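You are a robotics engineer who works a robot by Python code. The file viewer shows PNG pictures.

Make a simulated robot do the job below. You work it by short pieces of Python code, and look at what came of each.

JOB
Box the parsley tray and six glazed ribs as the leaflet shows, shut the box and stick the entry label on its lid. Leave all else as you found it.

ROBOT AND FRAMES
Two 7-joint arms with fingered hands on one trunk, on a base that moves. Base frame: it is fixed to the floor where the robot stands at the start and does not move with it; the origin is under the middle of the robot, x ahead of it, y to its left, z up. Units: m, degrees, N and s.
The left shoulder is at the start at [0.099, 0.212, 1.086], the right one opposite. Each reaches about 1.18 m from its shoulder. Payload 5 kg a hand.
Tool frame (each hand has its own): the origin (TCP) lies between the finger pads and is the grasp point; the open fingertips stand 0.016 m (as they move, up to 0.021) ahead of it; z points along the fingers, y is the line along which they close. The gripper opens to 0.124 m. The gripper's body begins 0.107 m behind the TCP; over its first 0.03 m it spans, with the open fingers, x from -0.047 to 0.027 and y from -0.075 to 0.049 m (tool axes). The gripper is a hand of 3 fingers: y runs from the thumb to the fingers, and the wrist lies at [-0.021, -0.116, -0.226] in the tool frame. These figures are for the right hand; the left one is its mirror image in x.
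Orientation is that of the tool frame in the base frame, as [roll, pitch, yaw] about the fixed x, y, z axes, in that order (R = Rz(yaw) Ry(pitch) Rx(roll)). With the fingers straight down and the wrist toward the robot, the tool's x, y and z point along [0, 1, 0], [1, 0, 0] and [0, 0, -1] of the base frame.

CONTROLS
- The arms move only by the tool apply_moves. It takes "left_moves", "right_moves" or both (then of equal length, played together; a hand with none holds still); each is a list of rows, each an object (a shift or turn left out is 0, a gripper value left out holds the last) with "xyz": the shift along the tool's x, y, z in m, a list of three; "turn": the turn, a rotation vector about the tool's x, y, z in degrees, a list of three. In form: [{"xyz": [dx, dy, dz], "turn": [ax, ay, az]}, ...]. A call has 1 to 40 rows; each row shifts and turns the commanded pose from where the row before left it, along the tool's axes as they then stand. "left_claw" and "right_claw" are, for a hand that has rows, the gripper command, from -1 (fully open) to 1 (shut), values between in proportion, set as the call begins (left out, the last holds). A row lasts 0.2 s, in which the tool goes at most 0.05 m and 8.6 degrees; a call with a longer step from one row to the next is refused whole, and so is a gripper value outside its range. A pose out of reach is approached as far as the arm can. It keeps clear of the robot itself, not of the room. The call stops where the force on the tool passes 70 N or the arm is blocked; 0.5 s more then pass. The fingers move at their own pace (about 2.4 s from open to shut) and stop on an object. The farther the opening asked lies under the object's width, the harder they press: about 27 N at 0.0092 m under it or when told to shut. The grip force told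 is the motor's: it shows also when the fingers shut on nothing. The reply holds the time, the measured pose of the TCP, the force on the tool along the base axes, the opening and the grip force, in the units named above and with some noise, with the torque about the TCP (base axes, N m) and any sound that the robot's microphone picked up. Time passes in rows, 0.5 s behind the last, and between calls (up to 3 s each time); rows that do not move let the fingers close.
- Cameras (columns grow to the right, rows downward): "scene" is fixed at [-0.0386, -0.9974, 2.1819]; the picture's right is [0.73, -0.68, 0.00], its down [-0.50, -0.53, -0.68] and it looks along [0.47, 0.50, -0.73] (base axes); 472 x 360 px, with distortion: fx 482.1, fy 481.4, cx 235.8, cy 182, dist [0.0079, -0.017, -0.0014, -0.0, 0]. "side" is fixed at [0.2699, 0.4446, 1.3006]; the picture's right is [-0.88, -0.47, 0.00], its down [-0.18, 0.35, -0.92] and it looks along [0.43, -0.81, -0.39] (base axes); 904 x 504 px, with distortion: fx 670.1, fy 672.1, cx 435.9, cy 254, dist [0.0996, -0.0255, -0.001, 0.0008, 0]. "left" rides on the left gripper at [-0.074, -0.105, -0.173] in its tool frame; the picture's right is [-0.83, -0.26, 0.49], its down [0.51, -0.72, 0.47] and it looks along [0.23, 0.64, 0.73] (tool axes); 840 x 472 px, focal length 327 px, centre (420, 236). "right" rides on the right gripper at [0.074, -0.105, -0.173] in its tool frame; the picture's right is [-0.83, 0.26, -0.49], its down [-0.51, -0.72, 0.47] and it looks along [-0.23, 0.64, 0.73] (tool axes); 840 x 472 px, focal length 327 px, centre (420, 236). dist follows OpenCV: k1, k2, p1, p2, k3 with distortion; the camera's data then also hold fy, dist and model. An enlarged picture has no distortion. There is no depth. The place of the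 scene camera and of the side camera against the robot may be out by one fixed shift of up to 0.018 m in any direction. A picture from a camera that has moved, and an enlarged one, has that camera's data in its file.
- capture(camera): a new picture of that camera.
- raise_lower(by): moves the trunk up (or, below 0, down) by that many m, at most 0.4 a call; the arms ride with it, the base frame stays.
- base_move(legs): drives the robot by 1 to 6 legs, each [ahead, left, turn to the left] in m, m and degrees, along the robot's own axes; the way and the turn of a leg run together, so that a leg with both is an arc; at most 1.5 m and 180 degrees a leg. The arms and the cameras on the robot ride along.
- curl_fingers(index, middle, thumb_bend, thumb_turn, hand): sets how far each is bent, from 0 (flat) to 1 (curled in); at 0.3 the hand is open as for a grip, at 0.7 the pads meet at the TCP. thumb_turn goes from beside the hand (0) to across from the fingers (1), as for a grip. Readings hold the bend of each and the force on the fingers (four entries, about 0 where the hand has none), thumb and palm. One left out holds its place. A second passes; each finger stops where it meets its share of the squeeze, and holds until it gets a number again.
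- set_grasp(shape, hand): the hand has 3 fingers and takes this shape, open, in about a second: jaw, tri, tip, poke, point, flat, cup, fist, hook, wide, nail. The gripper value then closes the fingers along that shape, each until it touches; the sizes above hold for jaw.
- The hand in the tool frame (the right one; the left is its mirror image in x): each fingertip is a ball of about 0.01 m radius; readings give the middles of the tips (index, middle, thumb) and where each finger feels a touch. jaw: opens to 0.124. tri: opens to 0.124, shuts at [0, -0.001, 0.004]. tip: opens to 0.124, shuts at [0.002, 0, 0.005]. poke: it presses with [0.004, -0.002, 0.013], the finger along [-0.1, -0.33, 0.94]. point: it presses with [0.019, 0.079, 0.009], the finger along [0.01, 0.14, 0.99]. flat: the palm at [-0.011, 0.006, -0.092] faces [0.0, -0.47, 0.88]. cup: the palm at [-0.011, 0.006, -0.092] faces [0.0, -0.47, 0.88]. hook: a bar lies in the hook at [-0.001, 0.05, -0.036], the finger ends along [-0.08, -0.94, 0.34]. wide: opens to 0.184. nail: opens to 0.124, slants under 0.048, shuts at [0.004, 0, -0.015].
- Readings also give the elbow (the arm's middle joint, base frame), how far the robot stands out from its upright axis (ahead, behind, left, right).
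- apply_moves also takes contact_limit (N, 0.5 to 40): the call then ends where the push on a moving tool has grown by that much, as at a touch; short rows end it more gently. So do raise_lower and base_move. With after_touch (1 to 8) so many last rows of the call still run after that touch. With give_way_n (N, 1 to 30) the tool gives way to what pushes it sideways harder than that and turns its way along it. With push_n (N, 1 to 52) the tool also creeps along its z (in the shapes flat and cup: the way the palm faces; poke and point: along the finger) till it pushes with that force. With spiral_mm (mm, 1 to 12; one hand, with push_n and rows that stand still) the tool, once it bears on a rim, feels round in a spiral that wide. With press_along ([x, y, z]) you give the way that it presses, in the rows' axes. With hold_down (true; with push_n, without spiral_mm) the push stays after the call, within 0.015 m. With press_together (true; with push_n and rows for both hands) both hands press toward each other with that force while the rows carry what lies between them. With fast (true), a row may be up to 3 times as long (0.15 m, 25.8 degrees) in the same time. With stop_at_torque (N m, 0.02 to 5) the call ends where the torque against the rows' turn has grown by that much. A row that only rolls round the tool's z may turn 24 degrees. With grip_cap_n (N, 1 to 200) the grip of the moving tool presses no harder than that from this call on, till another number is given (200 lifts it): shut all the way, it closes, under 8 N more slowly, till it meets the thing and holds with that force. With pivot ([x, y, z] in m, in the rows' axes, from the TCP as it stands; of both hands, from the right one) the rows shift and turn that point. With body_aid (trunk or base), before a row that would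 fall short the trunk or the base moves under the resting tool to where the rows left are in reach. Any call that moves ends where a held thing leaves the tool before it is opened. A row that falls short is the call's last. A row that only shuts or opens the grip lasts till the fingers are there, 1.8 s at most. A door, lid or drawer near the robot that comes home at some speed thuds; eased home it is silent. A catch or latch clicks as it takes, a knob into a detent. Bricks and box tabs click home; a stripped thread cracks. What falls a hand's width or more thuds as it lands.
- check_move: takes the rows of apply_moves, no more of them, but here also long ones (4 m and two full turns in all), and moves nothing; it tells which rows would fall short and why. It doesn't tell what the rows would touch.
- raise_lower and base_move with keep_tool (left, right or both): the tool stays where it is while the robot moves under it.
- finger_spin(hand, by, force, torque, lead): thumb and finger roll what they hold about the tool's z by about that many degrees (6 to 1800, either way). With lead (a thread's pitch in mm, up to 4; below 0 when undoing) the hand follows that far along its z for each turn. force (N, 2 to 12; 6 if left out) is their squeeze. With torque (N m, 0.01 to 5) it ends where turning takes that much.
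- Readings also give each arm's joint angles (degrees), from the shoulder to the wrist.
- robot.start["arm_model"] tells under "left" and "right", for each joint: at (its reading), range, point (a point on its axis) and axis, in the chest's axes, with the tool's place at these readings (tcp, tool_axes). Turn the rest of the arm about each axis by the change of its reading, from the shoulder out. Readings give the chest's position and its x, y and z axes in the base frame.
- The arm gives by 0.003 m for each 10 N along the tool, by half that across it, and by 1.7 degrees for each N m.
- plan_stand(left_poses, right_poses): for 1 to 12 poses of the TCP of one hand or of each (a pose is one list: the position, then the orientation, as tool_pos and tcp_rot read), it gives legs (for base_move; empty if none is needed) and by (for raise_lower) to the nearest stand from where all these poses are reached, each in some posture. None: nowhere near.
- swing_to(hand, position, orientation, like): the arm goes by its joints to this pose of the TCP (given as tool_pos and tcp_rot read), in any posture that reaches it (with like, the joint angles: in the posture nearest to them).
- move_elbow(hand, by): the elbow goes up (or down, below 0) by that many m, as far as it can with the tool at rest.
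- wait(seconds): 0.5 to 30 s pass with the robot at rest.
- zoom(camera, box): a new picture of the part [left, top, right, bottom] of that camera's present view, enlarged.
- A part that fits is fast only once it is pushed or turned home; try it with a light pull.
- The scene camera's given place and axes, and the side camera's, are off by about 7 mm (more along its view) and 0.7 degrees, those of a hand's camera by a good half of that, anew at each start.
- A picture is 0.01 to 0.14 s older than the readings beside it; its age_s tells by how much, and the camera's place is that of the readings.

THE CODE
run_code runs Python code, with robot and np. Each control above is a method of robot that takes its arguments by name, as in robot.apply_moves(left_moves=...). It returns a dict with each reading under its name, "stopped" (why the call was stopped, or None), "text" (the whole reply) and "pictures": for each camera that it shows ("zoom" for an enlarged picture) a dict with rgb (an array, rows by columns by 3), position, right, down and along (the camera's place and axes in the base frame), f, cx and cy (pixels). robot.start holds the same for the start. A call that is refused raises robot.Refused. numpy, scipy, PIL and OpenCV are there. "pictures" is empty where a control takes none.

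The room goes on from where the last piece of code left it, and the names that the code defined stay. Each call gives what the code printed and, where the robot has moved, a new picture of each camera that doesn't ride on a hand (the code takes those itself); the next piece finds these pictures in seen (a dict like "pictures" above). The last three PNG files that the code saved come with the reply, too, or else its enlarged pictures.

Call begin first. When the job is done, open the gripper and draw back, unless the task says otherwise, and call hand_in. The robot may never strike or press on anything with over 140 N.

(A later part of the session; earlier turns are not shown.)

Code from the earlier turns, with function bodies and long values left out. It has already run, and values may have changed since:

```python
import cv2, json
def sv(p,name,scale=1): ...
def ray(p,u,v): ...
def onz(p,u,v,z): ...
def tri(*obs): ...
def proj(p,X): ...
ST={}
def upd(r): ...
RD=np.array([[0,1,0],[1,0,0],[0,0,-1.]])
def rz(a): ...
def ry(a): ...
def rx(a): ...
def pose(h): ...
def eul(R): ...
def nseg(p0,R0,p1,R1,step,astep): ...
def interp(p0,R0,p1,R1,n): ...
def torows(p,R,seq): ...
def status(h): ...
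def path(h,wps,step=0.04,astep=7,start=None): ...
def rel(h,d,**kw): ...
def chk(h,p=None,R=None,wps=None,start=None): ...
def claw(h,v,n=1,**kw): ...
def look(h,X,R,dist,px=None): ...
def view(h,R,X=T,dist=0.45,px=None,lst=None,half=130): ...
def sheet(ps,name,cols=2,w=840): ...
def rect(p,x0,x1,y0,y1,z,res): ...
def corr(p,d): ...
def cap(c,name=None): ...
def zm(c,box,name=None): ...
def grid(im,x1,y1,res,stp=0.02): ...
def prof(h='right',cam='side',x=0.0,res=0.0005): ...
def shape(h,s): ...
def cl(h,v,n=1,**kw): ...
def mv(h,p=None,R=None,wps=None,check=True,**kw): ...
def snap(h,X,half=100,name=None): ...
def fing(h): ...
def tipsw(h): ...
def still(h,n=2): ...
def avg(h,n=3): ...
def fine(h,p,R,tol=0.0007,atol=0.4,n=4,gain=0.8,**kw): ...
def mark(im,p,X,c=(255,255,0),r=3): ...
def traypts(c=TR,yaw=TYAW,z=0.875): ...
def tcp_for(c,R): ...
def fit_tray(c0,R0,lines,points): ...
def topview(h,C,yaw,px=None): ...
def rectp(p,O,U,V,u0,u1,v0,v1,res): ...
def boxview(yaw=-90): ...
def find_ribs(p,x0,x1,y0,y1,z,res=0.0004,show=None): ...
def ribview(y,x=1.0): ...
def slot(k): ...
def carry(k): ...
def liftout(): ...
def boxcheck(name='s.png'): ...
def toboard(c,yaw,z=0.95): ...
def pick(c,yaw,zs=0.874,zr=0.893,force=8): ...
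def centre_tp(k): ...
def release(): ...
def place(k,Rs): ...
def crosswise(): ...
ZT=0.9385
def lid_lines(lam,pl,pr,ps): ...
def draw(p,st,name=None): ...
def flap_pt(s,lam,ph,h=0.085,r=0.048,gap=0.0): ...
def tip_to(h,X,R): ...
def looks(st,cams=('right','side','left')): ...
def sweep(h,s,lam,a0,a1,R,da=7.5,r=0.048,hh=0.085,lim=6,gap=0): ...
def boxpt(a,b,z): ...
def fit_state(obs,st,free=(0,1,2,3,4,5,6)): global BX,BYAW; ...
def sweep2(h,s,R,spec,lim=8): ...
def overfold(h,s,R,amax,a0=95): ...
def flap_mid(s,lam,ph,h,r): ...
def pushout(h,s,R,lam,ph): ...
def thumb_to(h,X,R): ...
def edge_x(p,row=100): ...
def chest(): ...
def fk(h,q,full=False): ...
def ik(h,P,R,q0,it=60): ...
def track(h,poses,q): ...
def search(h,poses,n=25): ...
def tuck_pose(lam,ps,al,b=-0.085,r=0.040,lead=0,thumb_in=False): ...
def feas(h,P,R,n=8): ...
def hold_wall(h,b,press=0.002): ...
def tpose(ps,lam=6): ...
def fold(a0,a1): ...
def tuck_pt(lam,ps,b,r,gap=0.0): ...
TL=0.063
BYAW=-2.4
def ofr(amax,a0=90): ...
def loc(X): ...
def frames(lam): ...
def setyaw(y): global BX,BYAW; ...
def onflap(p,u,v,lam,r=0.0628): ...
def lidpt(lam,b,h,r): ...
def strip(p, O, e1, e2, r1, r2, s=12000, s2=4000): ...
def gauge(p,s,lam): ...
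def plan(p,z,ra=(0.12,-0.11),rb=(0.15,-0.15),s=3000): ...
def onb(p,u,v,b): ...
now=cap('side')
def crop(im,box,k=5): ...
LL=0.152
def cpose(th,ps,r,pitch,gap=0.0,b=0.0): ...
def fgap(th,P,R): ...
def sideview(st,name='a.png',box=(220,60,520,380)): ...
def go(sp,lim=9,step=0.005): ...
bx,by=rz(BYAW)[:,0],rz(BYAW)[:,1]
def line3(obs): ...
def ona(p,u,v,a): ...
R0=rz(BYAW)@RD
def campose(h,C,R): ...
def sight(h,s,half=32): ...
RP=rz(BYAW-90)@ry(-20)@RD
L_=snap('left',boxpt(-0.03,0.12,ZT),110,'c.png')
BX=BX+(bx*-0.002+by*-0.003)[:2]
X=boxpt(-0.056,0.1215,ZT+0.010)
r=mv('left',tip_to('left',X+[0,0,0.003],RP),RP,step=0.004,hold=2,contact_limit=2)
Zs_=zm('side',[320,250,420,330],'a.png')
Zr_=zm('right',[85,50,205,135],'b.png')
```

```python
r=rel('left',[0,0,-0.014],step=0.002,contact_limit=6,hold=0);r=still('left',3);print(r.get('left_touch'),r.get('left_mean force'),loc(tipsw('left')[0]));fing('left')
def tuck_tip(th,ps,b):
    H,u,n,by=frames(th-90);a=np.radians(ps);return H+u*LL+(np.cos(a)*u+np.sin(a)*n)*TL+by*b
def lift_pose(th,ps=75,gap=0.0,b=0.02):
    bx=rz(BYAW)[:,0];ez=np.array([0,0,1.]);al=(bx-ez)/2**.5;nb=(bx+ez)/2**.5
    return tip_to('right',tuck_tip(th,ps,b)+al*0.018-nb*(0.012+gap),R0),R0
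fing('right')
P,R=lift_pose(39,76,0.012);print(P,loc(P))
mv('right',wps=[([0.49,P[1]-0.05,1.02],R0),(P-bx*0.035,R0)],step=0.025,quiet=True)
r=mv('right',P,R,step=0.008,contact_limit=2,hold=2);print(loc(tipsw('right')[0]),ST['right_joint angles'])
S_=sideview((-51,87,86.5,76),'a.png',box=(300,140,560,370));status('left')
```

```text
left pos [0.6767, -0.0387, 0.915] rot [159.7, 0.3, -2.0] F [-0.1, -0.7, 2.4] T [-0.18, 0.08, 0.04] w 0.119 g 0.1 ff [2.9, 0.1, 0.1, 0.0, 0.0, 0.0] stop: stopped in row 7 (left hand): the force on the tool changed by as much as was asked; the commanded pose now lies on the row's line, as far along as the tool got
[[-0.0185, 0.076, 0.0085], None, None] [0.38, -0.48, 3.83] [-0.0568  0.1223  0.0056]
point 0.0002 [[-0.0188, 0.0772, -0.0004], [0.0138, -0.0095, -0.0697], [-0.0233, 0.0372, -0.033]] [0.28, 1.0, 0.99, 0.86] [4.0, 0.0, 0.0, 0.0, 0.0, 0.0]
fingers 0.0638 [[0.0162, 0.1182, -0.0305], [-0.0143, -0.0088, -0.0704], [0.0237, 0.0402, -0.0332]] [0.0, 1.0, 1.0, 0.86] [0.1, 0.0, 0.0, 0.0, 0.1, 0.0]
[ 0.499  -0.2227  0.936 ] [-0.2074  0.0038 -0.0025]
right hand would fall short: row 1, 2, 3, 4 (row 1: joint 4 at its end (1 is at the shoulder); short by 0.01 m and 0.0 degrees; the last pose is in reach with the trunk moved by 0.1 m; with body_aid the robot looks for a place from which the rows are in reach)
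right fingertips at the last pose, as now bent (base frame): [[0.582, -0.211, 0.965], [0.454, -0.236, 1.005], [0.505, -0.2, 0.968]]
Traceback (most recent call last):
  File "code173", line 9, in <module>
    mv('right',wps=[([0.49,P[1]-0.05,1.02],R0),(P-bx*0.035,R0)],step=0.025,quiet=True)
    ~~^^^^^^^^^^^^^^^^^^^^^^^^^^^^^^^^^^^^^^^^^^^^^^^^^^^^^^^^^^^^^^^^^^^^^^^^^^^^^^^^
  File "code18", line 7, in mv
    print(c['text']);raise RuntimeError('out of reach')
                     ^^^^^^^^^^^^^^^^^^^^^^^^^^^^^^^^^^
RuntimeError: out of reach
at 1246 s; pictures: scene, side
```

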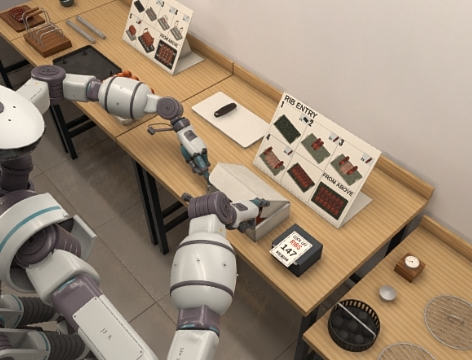

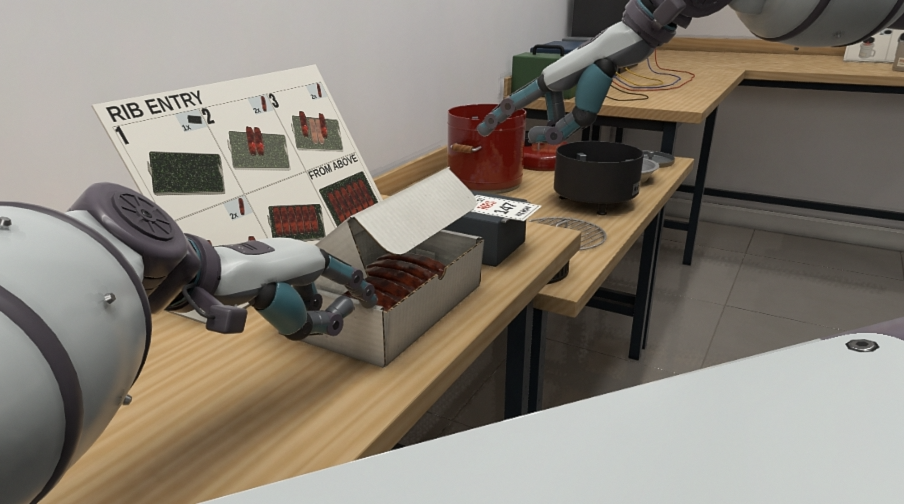

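```python
rel('left',[0,0,-0.0015],step=0.0015,hold=2)
R35=rz(BYAW+35)@RD
def lift_pose(th,ps=75,gap=0.0,b=0.02):
    bx=rz(BYAW)[:,0];ez=np.array([0,0,1.]);al=(rz(BYAW+35)[:,0]-ez)/2**.5;nb=0.774*bx+0.633*ez
    return tip_to('right',tuck_tip(th,ps,b)+al*0.019-nb*(0.012+gap),R35),R35
P,R=lift_pose(39,76,0.010);print(P,loc(P))
mv('right',wps=[([0.51,-0.36,1.03],R35),(P-bx*0.025+[0,0,0.0],R35)],step=0.025,quiet=True)
r=mv('right',P,R,step=0.008,contact_limit=2,hold=2);print(loc(tipsw('right')[0]),ST['right_joint angles'],loc(tuck_tip(39,76,0)))
S_=sideview((-51,87,86.5,76),'a.png',box=(300,140,560,370));status('left')
```

```text
left pos [0.6749, -0.0389, 0.9163] rot [159.7, 0.3, -2.1] F [0.2, 0.2, 4.8] T [-0.34, 0.07, -0.01] w 0.1188 g 0.2 ff [4.8, 0.0, 0.0, 0.0, 0.0, 0.1] stop: None
[ 0.5257 -0.2809  0.9384] [-0.1785 -0.0534 -0.0001]
right pos [0.527, -0.2799, 0.939] rot [179.9, 0.1, 122.7] F [0.3, 0.4, -0.1] T [0.0, -0.01, -0.02] w 0.0639 g 0.1 ff [0.0, 0.0, 0.0, 0.0, 0.0, 0.1] stop: None
[-0.0896  0.0286  0.0312] [124.2, 85.4, -107.2, 137.4, 66.5, -48.0, 26.7] [-0.0849  0.      0.0577]
left pos [0.6762, -0.0381, 0.916] rot [159.4, 0.4, -2.0] F [0.3, 1.5, 4.1] T [-0.36, 0.13, 0.0] w 0.0 g 0.1 ff [5.0, 0.1, 0.0, 0.1, 0.0, 0.0] stop: None
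at 1252 s; pictures: scene, side, a.png
```

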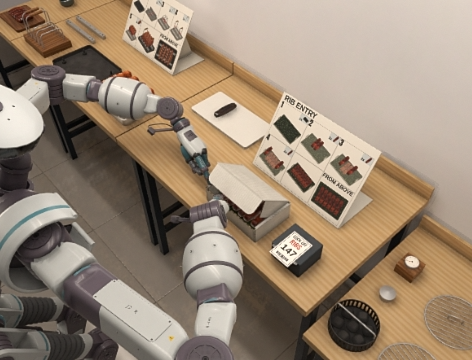

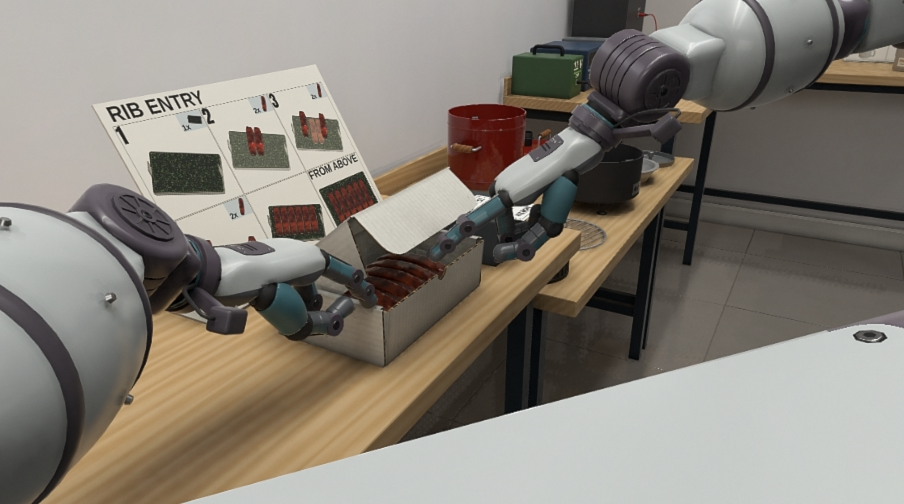

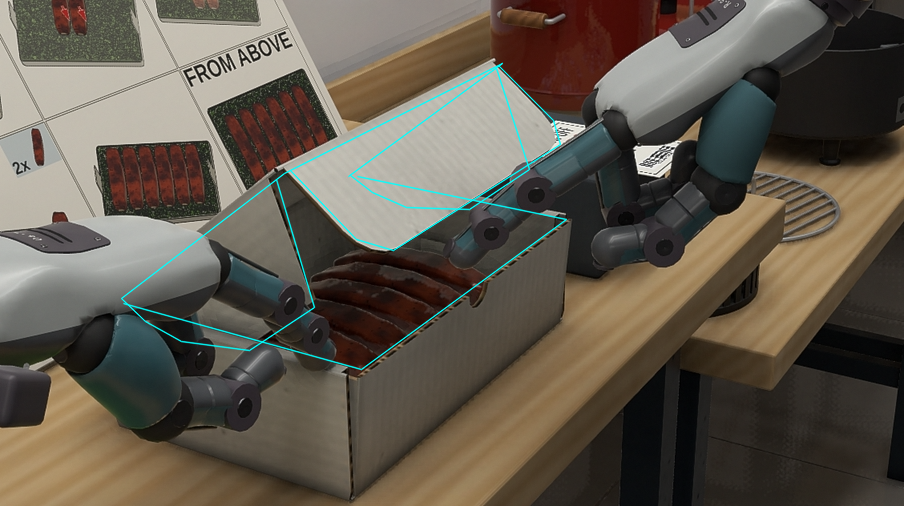

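```python
r=mv('right',wps=[lift_pose(t,73,-0.002) for t in(39,46,54,62,70)],step=0.007,contact_limit=5,hold=3);print(r.get('right_mean force'),r.get('right_touch'),r.get('left_mean force'))
S_=sideview((-20,87,86.5,73),'a.png',box=(250,90,560,370))
```

```text
right pos [0.5866, -0.2839, 1.0277] rot [179.9, 0.1, 122.7] F [-0.9, 0.5, -0.2] T [-0.02, -0.01, 0.03] w 0.0586 g 0.2 ff [0.4, 0.0, 0.0, 0.0, 0.0, 0.0] stop: None
[-0.78, 0.01, -0.13] None [-0.17, 0.78, 4.44]
at 1257 s; pictures: scene, side, a.png
```

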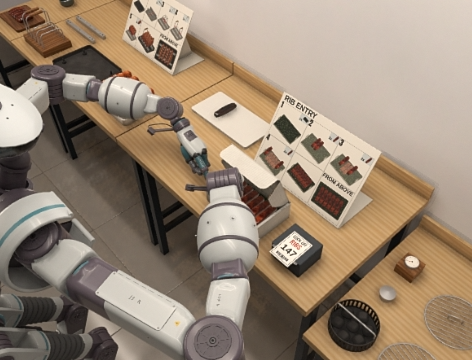

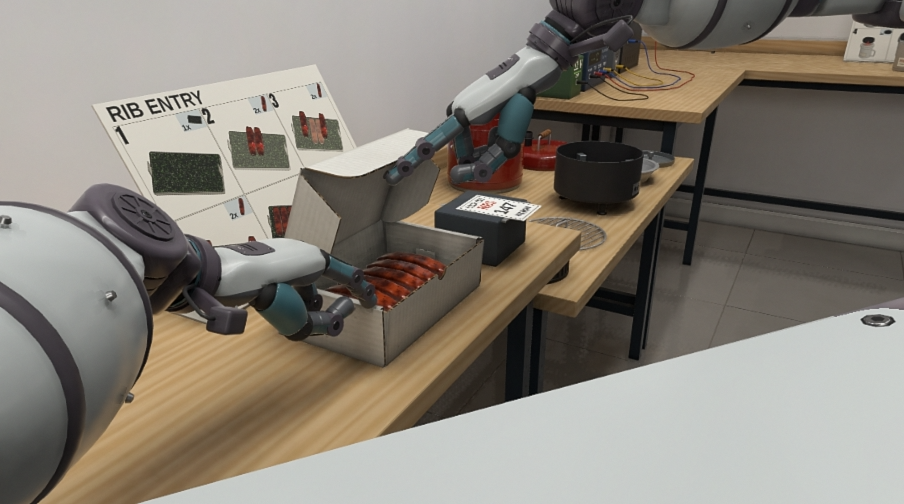

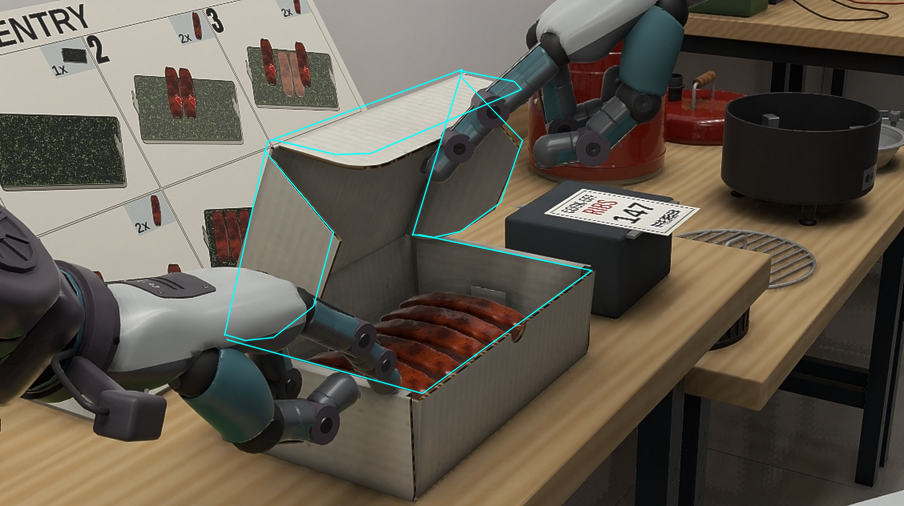

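```python
r=mv('right',wps=[lift_pose(t,77,-0.003) for t in(78,86,95,104)],step=0.008,contact_limit=5,hold=2);print(r.get('right_mean force'),r.get('right_touch'),r.get('left_mean force'))
z=zm('side',[220,60,520,380]);im1=draw(z,(13,87,86.5,75))
r=mv('right',wps=[lift_pose(t,77,0.004) for t in(95,86,78)],step=0.012,hold=0,quiet=True)
r=rel('right',[-0.05,-0.04,0],step=0.02,hold=2)
z=zm('side',[220,60,520,380]);im2=draw(z,(-2,87,86.5,75))
sv(im1,'a.png');sv(im2,'b.png')
```

```text
right pos [0.6957, -0.2906, 1.0694] rot [-179.7, -0.1, 122.9] F [0.0, 0.6, 0.2] T [-0.02, 0.05, 0.04] w 0.0591 g 0.4 ff [0.8, 0.0, 0.0, 0.0, 0.0, 0.0] stop: None
[-0.56, -0.13, -0.43] [[0.0142, 0.0952, -0.0535], None, None] [0.49, 0.69, 4.86]
right pos [0.5616, -0.3253, 1.0392] rot [-180.0, 0.0, 122.8] F [-0.4, -0.2, -0.3] T [0.04, -0.02, -0.04] w 0.0665 g 0.1 ff [0.0, 0.0, 0.0, 0.0, 0.1, 0.0] stop: None
at 1267 s; pictures: scene, side, a.png, b.png
```

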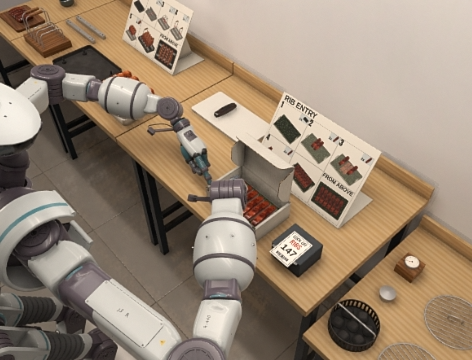

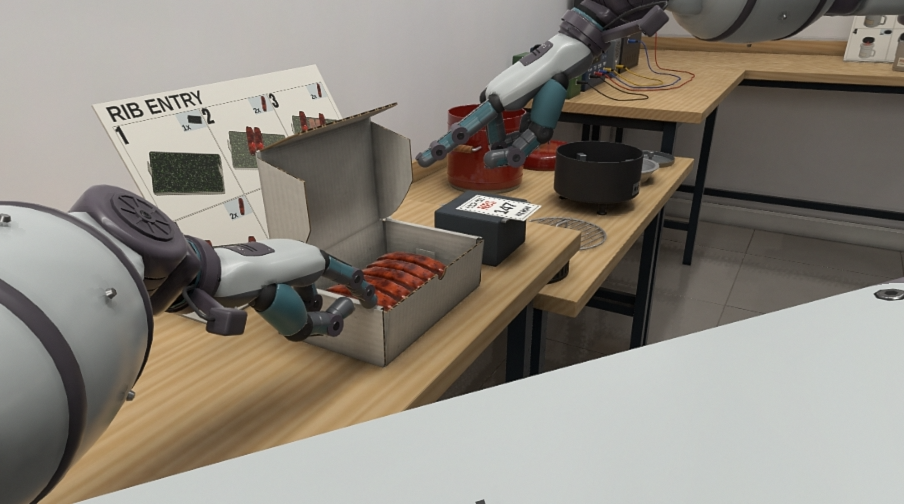

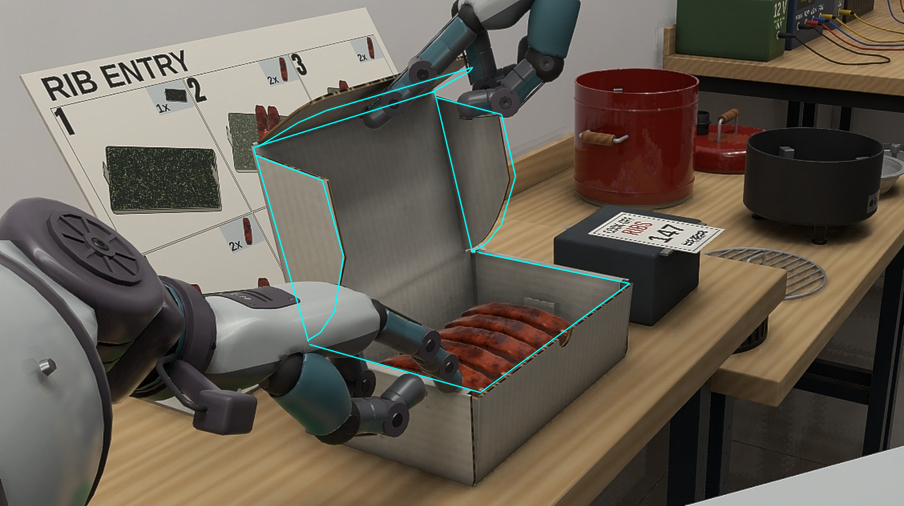

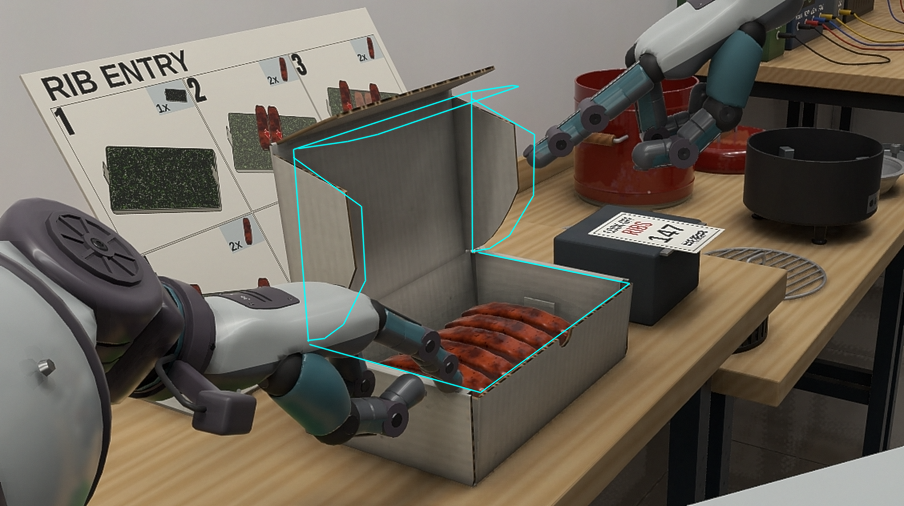

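```python
RK=rz(BYAW)@rx(15)@RD;print(RK[:,2])
shape('right','poke');still('right',5);fing('right')
PV=tip_to('right',boxpt(-0.005,0.092,ZT+0.03),RK)
mv('right',wps=[(PV+[-0.04,-0.05,0.02],RK),(PV,RK)],step=0.02,hold=2)
R_=cap('right');sv(draw(R_,(5,95,87.5,70)),'a.png');print(loc(R_['position']))
def tabview(h,s,half=35):
    z=snap(h,boxpt(0.005,s*0.111,0.915),half);r1=(-0.1,-0.125) if s<0 else (0.125,0.1)
    bx,by=rz(BYAW)[:,0],rz(BYAW)[:,1]
    im=np.vstack([strip(z,np.array([*BX,zz]),by,bx,r1,(0.03,-0.015),s=20000,s2=5000) for zz in(ZT-0.002,0.905)])
    print('cam',loc(z['position']));return z,im
T0,g0=tabview('right',1);sv(T0,'b.png');sv(g0,'c.png');status('left')
```

```text
[ 0.0099  0.2586 -0.9659]
poke 0.0001 [[0.0034, 0.0017, 0.0036], [-0.0137, -0.0046, -0.0552], [0.0081, -0.0047, -0.05]] [0.7, 0.93, 1.0, 1.0] [0.0, 0.0, 0.0, 0.0, 0.0, 0.0]
right pos [0.7038, -0.1494, 0.9713] rot [-179.8, -15.0, 87.5] F [0.3, 0.0, -0.2] T [0.03, 0.01, 0.02] w 0.0001 g 0.0 ff [0.0, 0.0, 0.1, 0.1, 0.0, 0.0] stop: None
[-0.1098  0.1118  0.2294]
cam [-0.1098  0.1118  0.2294]
left pos [0.6756, -0.0382, 0.916] rot [159.4, 0.3, -2.1] F [-0.2, 1.9, 5.5] T [-0.39, 0.12, 0.0] w 0.0001 g 0.0 ff [5.5, 0.0, 0.0, 0.0, 0.1, 0.1] stop: None
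at 1273 s; pictures: scene, side, a.png, b.png, c.png
```

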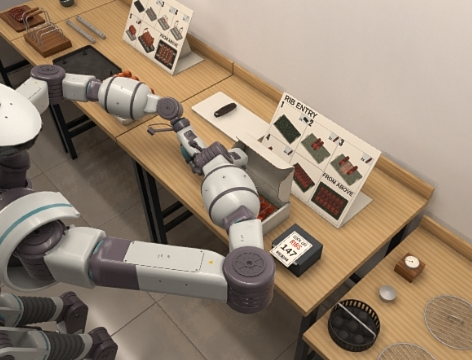

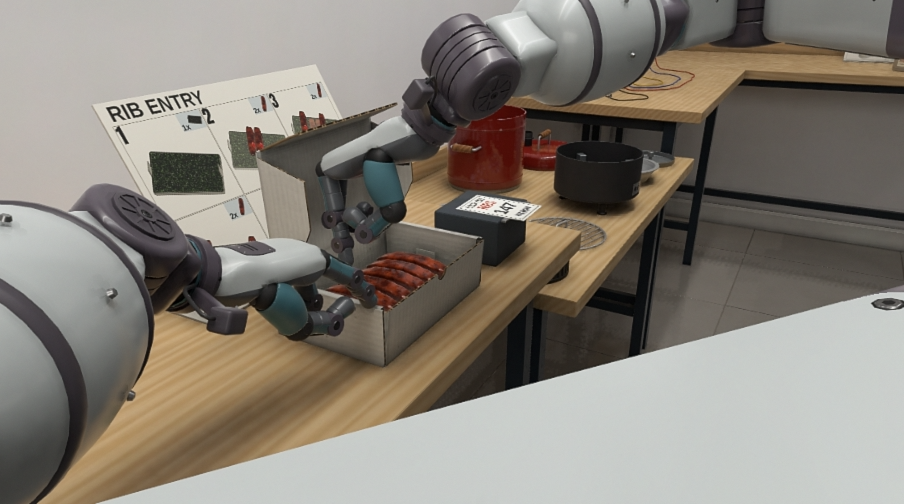

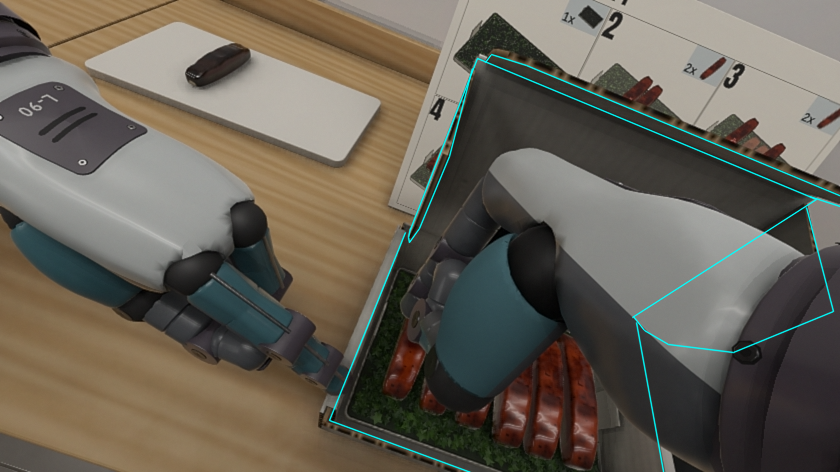

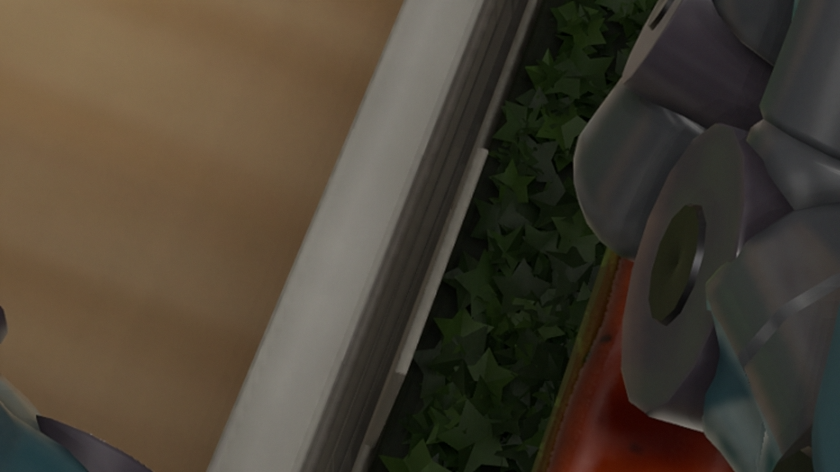

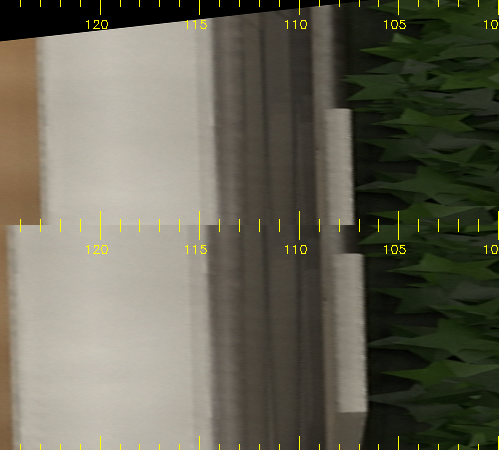

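```python
r=mv('right',tip_to('right',boxpt(0.006,0.0925,0.925),RK),RK,step=0.008,contact_limit=2.5,hold=1,quiet=True)
fine('right',tip_to('right',boxpt(0.006,0.0935,0.9105),RK),RK,tol=0.0007,n=4,gain=0.7,contact_limit=2.5)
r=still('right',3);print(loc(tipsw('right')[0]),r.get('right_touch'),r.get('right_mean force'),ST['right_finger forces'])
T1,g1=tabview('right',1,42);sv(T1,'b.png');sv(g1,'c.png')
```

```text
fine err mm [0.6586 0.2899 0.6027] deg 0.41 F [0.1, -0.5, -0.2]
[ 0.0065  0.0939 -0.0273] None [0.04, 0.13, 0.2] [0.1, 0.1, 0.1, 0.1, 0.1, 0.0]
cam [-0.1007  0.1171  0.1697]
at 1279 s; pictures: scene, side, b.png, c.png
```

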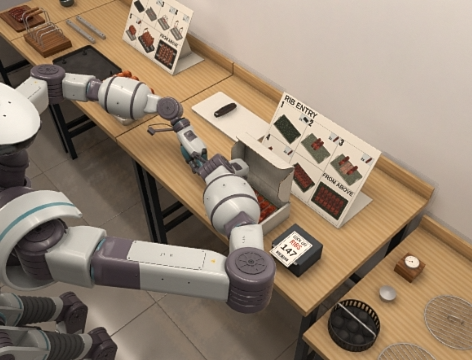

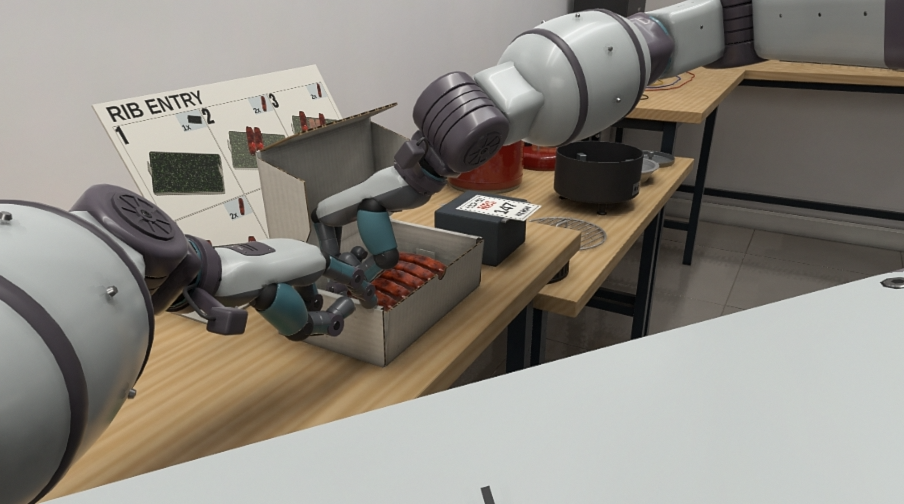

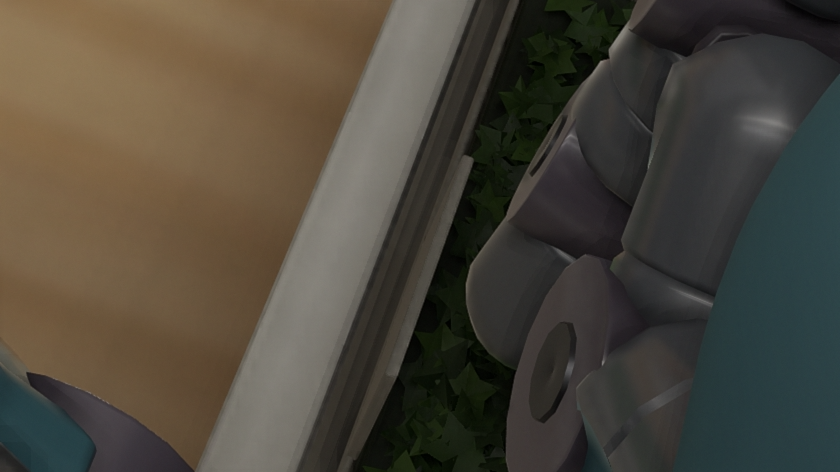

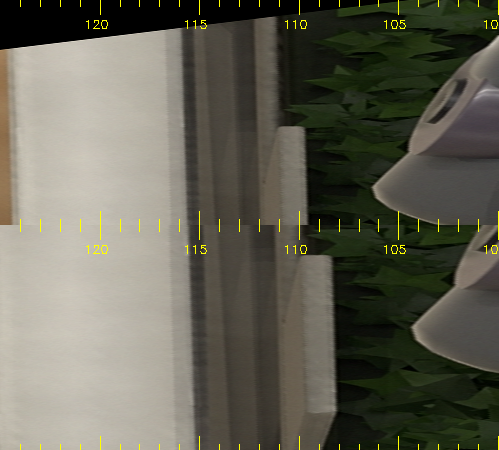

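```python
from scipy.ndimage import gaussian_filter1d as g1d
def prof(z,zz,ar,br=(0.120,0.103)):
    bx,by=rz(BYAW)[:,0],rz(BYAW)[:,1];b=np.linspace(*br,341);a=np.linspace(*ar,12)
    B,A=np.meshgrid(b,a);X=np.array([*BX,zz])+B.reshape(-1,1)*by+A.reshape(-1,1)*bx
    uv=proj(z,X).reshape(*A.shape,2).astype(np.float32)
    return b*1000,cv2.remap(z['rgb'][...,0].astype(np.float32),uv[...,0],uv[...,1],cv2.INTER_LINEAR).mean(0)
def gapL():
    z=snap('right',boxpt(0.008,0.111,0.92),40)
    b,v=prof(z,ZT-0.002,(-0.012,-0.004));w=b[np.argmin(g1d(v,2,order=1)[b>112.5])]
    b,v=prof(z,0.905,(0.017,0.021));d=g1d(v,2,order=1);m=(b<w-3.5)&(b>104);t=b[m][np.argmin(d[m])]
    return w-t-1.5,w,t,z
print(gapL()[:3])
rel('right',by*0.002,step=0.002,hold=1,quiet=True);rel('right',[0,0,-0.003],step=0.002,hold=2,quiet=True)
def nud(h,d):
    R=pose(h)[1];return upd(robot.apply_moves(**{h+'_moves':[{'xyz':(R.T@np.array(d)).tolist()}]+[{'xyz':[0,0,0]}]*2}))
for i in range(16):
    g,w,t,z=gapL();r_=ST
    print(i,'gap %.2f w %.2f t %.2f'%(g,w,t),loc(tipsw('right')[0]),ST['right_fingertips'][0],ST['right_finger forces'][:2],ST.get('right_mean force'),ST.get('right_touch'))
    if g<5.2 or ST['right_finger forces'][0]>3.5:break
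    nud('right',by*0.0005)
sv(z,'b.png')
```

```text
(np.float64(5.799999999999983), np.float64(115.64999999999999), np.float64(108.35000000000001))
0 gap 5.80 w 113.75 t 106.45 [ 0.0078  0.0954 -0.0313] [0.0034, 0.0017, 0.0036] [0.0, 0.1] [-0.11, 0.14, -0.19] [[0.0142, 0.0952, -0.0535], None, None]
1 gap 5.45 w 114.30 t 107.35 [ 0.0064  0.0964 -0.0293] [0.0034, 0.0017, 0.0036] [0.1, 0.0] [0.13, 0.2, -0.09] [[0.0142, 0.0952, -0.0535], None, None]
2 gap 5.80 w 116.10 t 108.80 [ 0.0071  0.0965 -0.0311] [0.0034, 0.0017, 0.0036] [0.1, 0.0] [0.24, 0.07, -0.55] [[0.0142, 0.0952, -0.0535], None, None]
3 gap 5.75 w 115.75 t 108.50 [ 0.007   0.0971 -0.0318] [0.0034, 0.0017, 0.0036] [0.0, 0.0] [-0.09, 0.09, -0.03] [[0.0142, 0.0952, -0.0535], None, None]
4 gap 5.75 w 114.70 t 107.45 [ 0.0046  0.098  -0.0294] [0.0034, 0.0017, 0.0036] [0.0, 0.0] [0.01, -0.16, -0.04] [[0.0142, 0.0952, -0.0535], None, None]
5 gap 6.85 w 113.45 t 105.10 [ 0.0059  0.0987 -0.0294] [0.0034, 0.0017, 0.0036] [0.3, 0.0] [0.13, -0.61, -0.17] [[0.0142, 0.0952, -0.0535], None, None]
6 gap 3.90 w 113.80 t 108.40 [ 0.0066  0.0986 -0.0282] [0.0034, 0.0017, 0.0036] [0.4, 0.0] [-0.06, -0.85, -0.1] [[0.0094, 0.0, 0.0125], None, None]
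at 1286 s; pictures: scene, side, b.png
```

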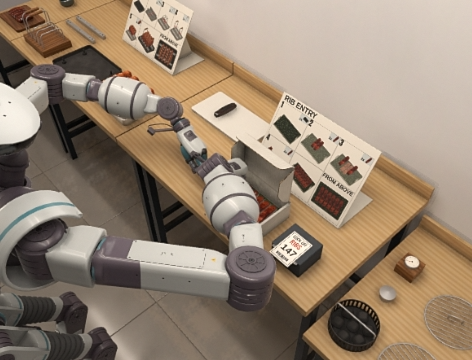

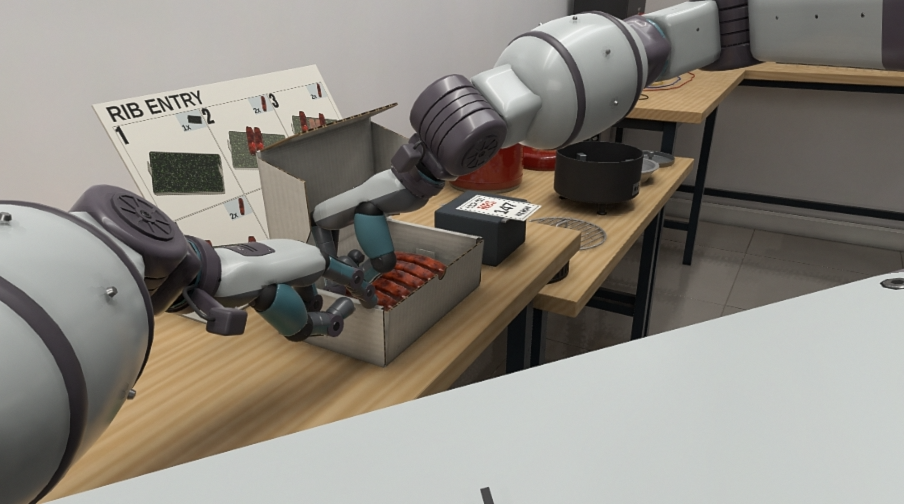

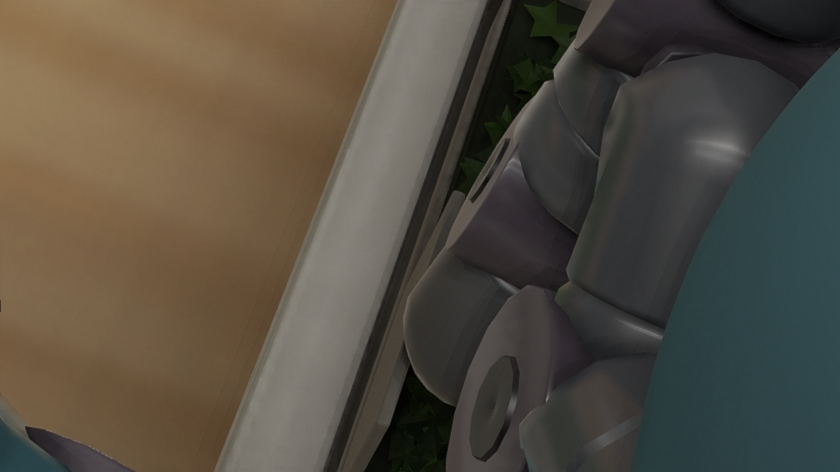

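```python
def gapL():
    z=snap('right',boxpt(-0.002,0.111,0.92),40)
    b,v=prof(z,ZT-0.002,(-0.02,-0.012));w=b[np.argmin(g1d(v,2,order=1)[b>112])]
    im=strip(z,np.array([*BX,0.905]),by,bx,(w/1000+0.003,w/1000-0.012),(0.012,-0.022),s=24000,s2=7000)
    b,v=prof(z,0.905,(-0.0045,-0.0025));d=g1d(v,2,order=1);m=(b<w-3.5)&(b>w-8.6);t=b[m][np.argmin(d[m])]
    return w-t-1.5,w,t,im
ims=[]
for i in range(3):
    g,w,t,im=gapL();print('gap %.2f w %.2f t %.2f'%(g,w,t));ims.append(im)
sv(np.hstack([i_[:,:355] for i_ in ims]),'c.png')
```

```text
gap 5.50 w 113.75 t 106.75
gap 5.50 w 113.75 t 106.75
gap 5.50 w 113.75 t 106.75
at 1286 s; pictures: c.png
```

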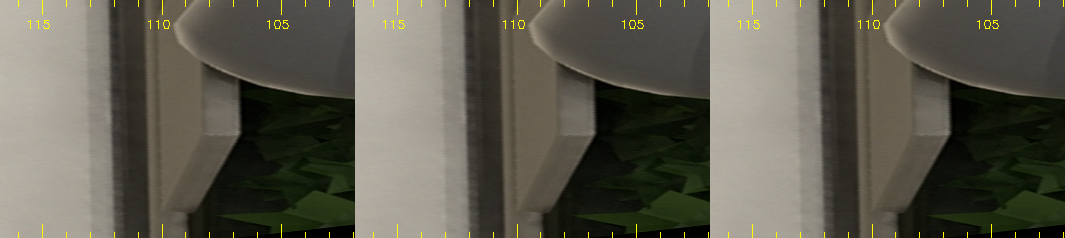

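```python
def gapz(z):
    b,v=prof(z,ZT-0.002,(-0.006,0.002));w=b[np.argmin(g1d(v,2,order=1)[b>112])]
    b,v=prof(z,0.905,(-0.0045,-0.0025));d=g1d(v,2,order=1);m=(b<w-3.5)&(b>w-8.6);t=b[m][np.argmin(d[m])]
    return round(w-t-1.5,2),round(w,2),round(t,2)
print('before',gapz(T0),gapz(T1))
G0=(gapz(T0)[0]+gapz(T1)[0])/2
for i in range(8):
    z=snap('right',boxpt(-0.002,0.111,0.92),40);g=gapz(z)
    print(i,g,loc(tipsw('right')[0]),ST['right_fingertips'][0],ST['right_finger forces'][:2],ST.get('right_mean force'),ST.get('left_mean force'))
    if g[0]<G0-0.85 or ST['right_finger forces'][0]>3.5:break
    nud('right',by*0.0004)
sv(z,'b.png')
```

```text
before (np.float64(6.05), np.float64(114.2), np.float64(106.65)) (np.float64(6.05), np.float64(115.7), np.float64(108.15))
0 (np.float64(5.6), np.float64(113.85), np.float64(106.75)) [ 0.0066  0.0986 -0.0282] [0.0034, 0.0017, 0.0036] [0.4, 0.0] [-0.06, -0.85, -0.1] [0.07, 2.13, 4.52]
1 (np.float64(5.65), np.float64(114.7), np.float64(107.55)) [ 0.0058  0.1015 -0.0298] [0.0049, 0.0009, 0.004] [0.9, 0.0] [0.32, -0.33, 0.63] [0.16, 1.35, 4.76]
2 (np.float64(5.8), np.float64(114.8), np.float64(107.5)) [ 0.0057  0.1014 -0.0299] [0.0049, 0.0009, 0.004] [0.8, 0.0] [0.79, -0.69, 0.39] [-0.16, 1.47, 4.83]
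3 (np.float64(5.6), np.float64(114.8), np.float64(107.7)) [ 0.007   0.1003 -0.0304] [0.0037, 0.0022, 0.0044] [2.7, 0.0] [-0.14, -1.93, 0.8] [-0.05, 1.25, 4.91]
4 (np.float64(2.3), np.float64(114.9), np.float64(111.1)) [-0.0014  0.1024 -0.0271] [0.006, -0.0066, 0.0001] [2.1, 0.1] [0.77, -2.36, -0.06] [0.19, 1.72, 5.29]
at 1290 s; pictures: scene, side, b.png
```

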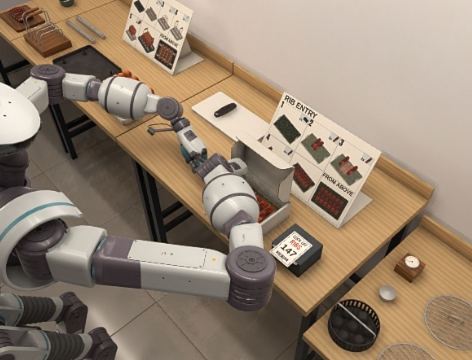

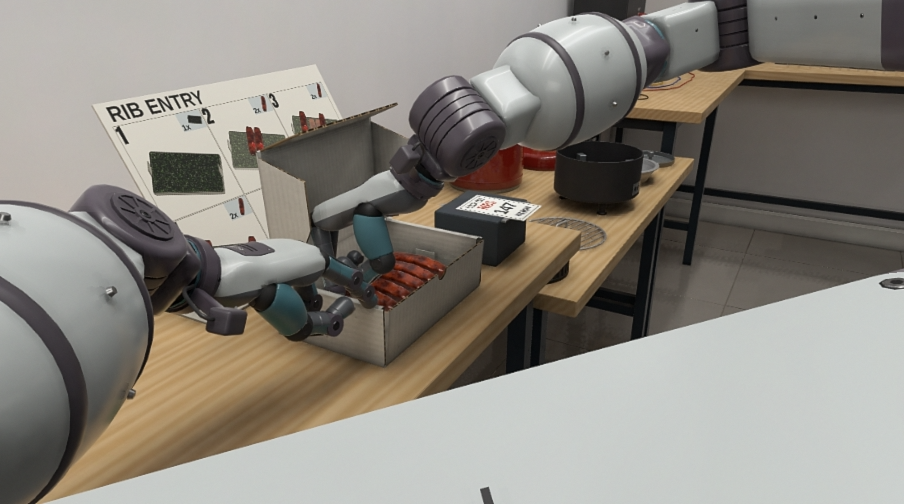

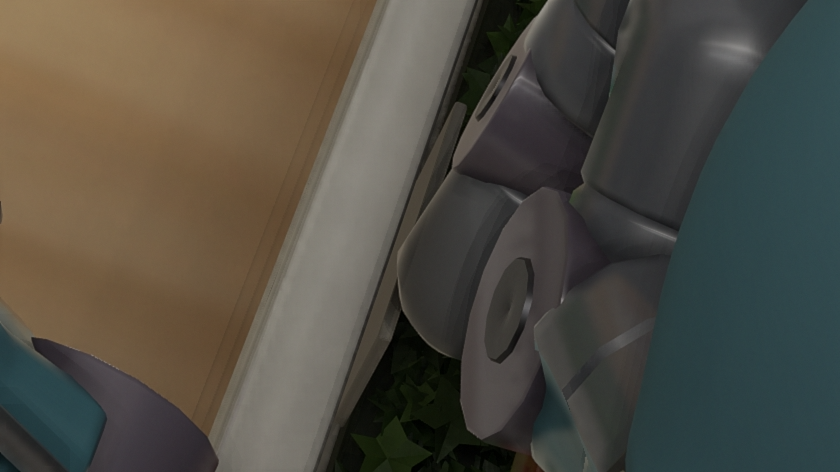

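```python
rel('right',-by*0.004+[0,0,0.004],step=0.003,quiet=True)
mv('right',PV,RK,step=0.012,hold=3)
T2,g2=tabview('right',1);print(gapz(T2));fing('right')
sv(np.hstack([g0,g2]),'c.png');R_=cap('right','b.png')
```

```text
right pos [0.7015, -0.1473, 0.9707] rot [179.5, -15.0, 88.2] F [-0.8, 0.0, -0.5] T [0.0, 0.01, 0.01] w 0.0001 g 0.0 ff [0.1, 0.0, 0.0, 0.0, 0.1, 0.0] stop: None
cam [-0.114   0.112   0.2264]
(np.float64(4.35), np.float64(112.95), np.float64(107.1))
poke 0.0001 [[0.0059, 0.0002, 0.004], [-0.0137, -0.0046, -0.0552], [0.008, -0.0053, -0.0498]] [0.71, 0.93, 1.0, 1.0] [0.1, 0.0, 0.0, 0.0, 0.1, 0.0]
at 1292 s; pictures: scene, side, c.png, b.png
```

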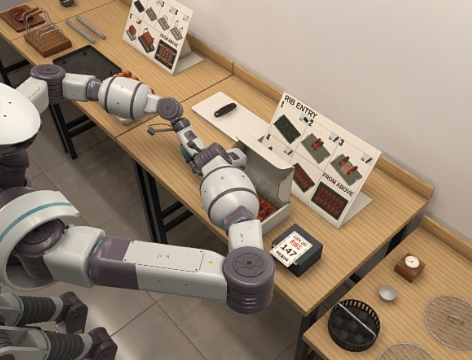

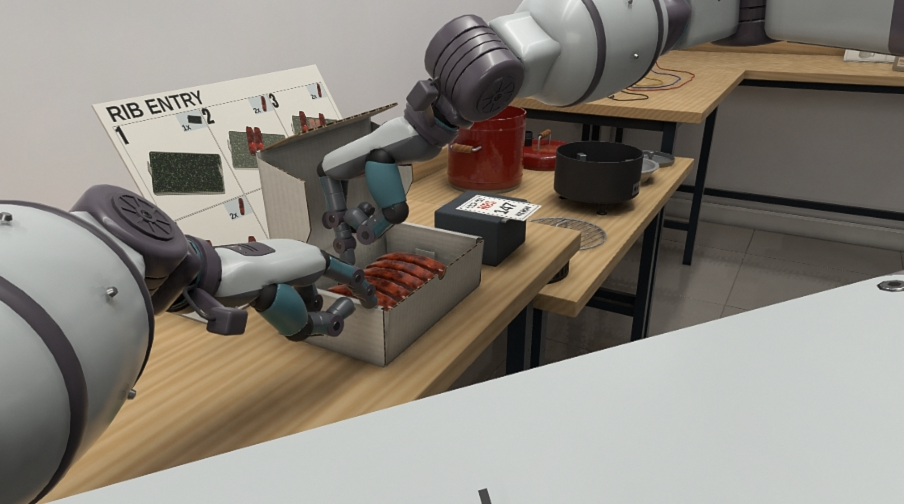

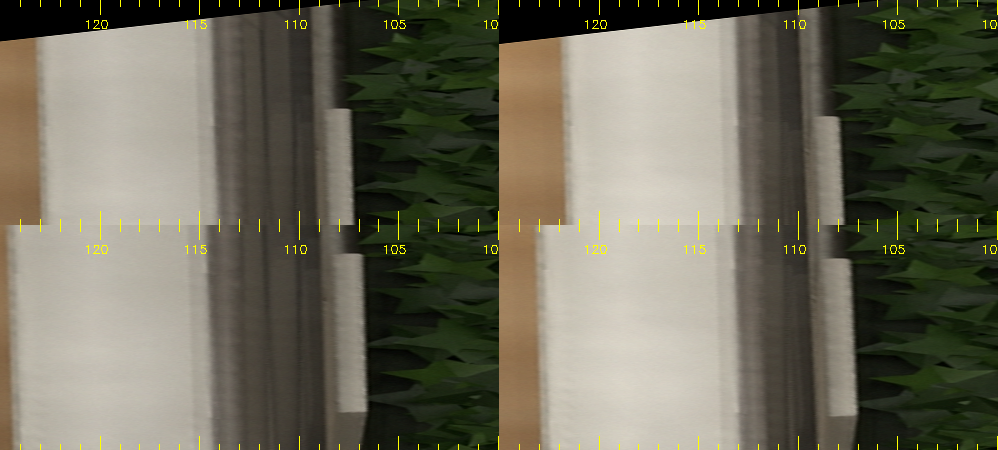

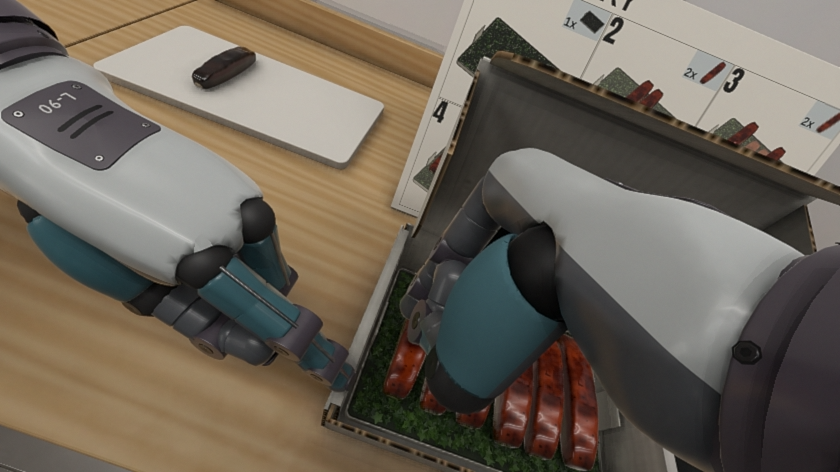

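```python
rel('left',[0,0.0,0.012],step=0.004,hold=1,quiet=True);rel('left',[0,0.05,0.02],step=0.02,hold=1,quiet=True)
def gaps(z,s):
    b,v=prof(z,ZT-0.002,(-0.002,0.012),(s*0.120,s*0.103));b=b*s;w=b[np.argmin(g1d(v,2,order=1)[b>111.5])]
    b,v=prof(z,0.905,(0.0,0.012),(s*0.120,s*0.103));b=b*s;d=g1d(v,2,order=1);m=(b<w-3.5)&(b>w-8.6);t=b[m][np.argmin(d[m])]
    return [round(float(q),2) for q in(w-t-1.5,w,t)]
T3,g3=tabview('right',1);print('left',gaps(T3,1),'before',gaps(T0,1))
P,R=campose('right',boxpt(-0.125,-0.112,ZT+0.26),R0);print(loc(P))
mv('right',wps=[(PV+[-0.03,-0.03,0.05],RK),(P,R0)],step=0.025,hold=3)
T4,g4=tabview('right',-1);print('right',gaps(T4,-1))
sv(np.hstack([g3,g4]),'c.png');R_=cap('right','b.png')
```

```text
cam [-0.1134  0.1116  0.2259]
left [4.85, 113.55, 107.2] before [6.05, 114.25, 106.7]
[-0.02  -0.186  0.087]
right pos [0.6782, -0.4196, 1.0239] rot [-179.8, -0.4, 87.7] F [0.1, -0.1, -0.1] T [0.0, 0.01, 0.01] w 0.0001 g 0.0 ff [0.0, 0.1, 0.1, 0.1, 0.0, 0.0] stop: None
cam [-0.1249 -0.109   0.2683]
right [5.75, 116.5, 109.25]
at 1298 s; pictures: scene, side, c.png, b.png
```

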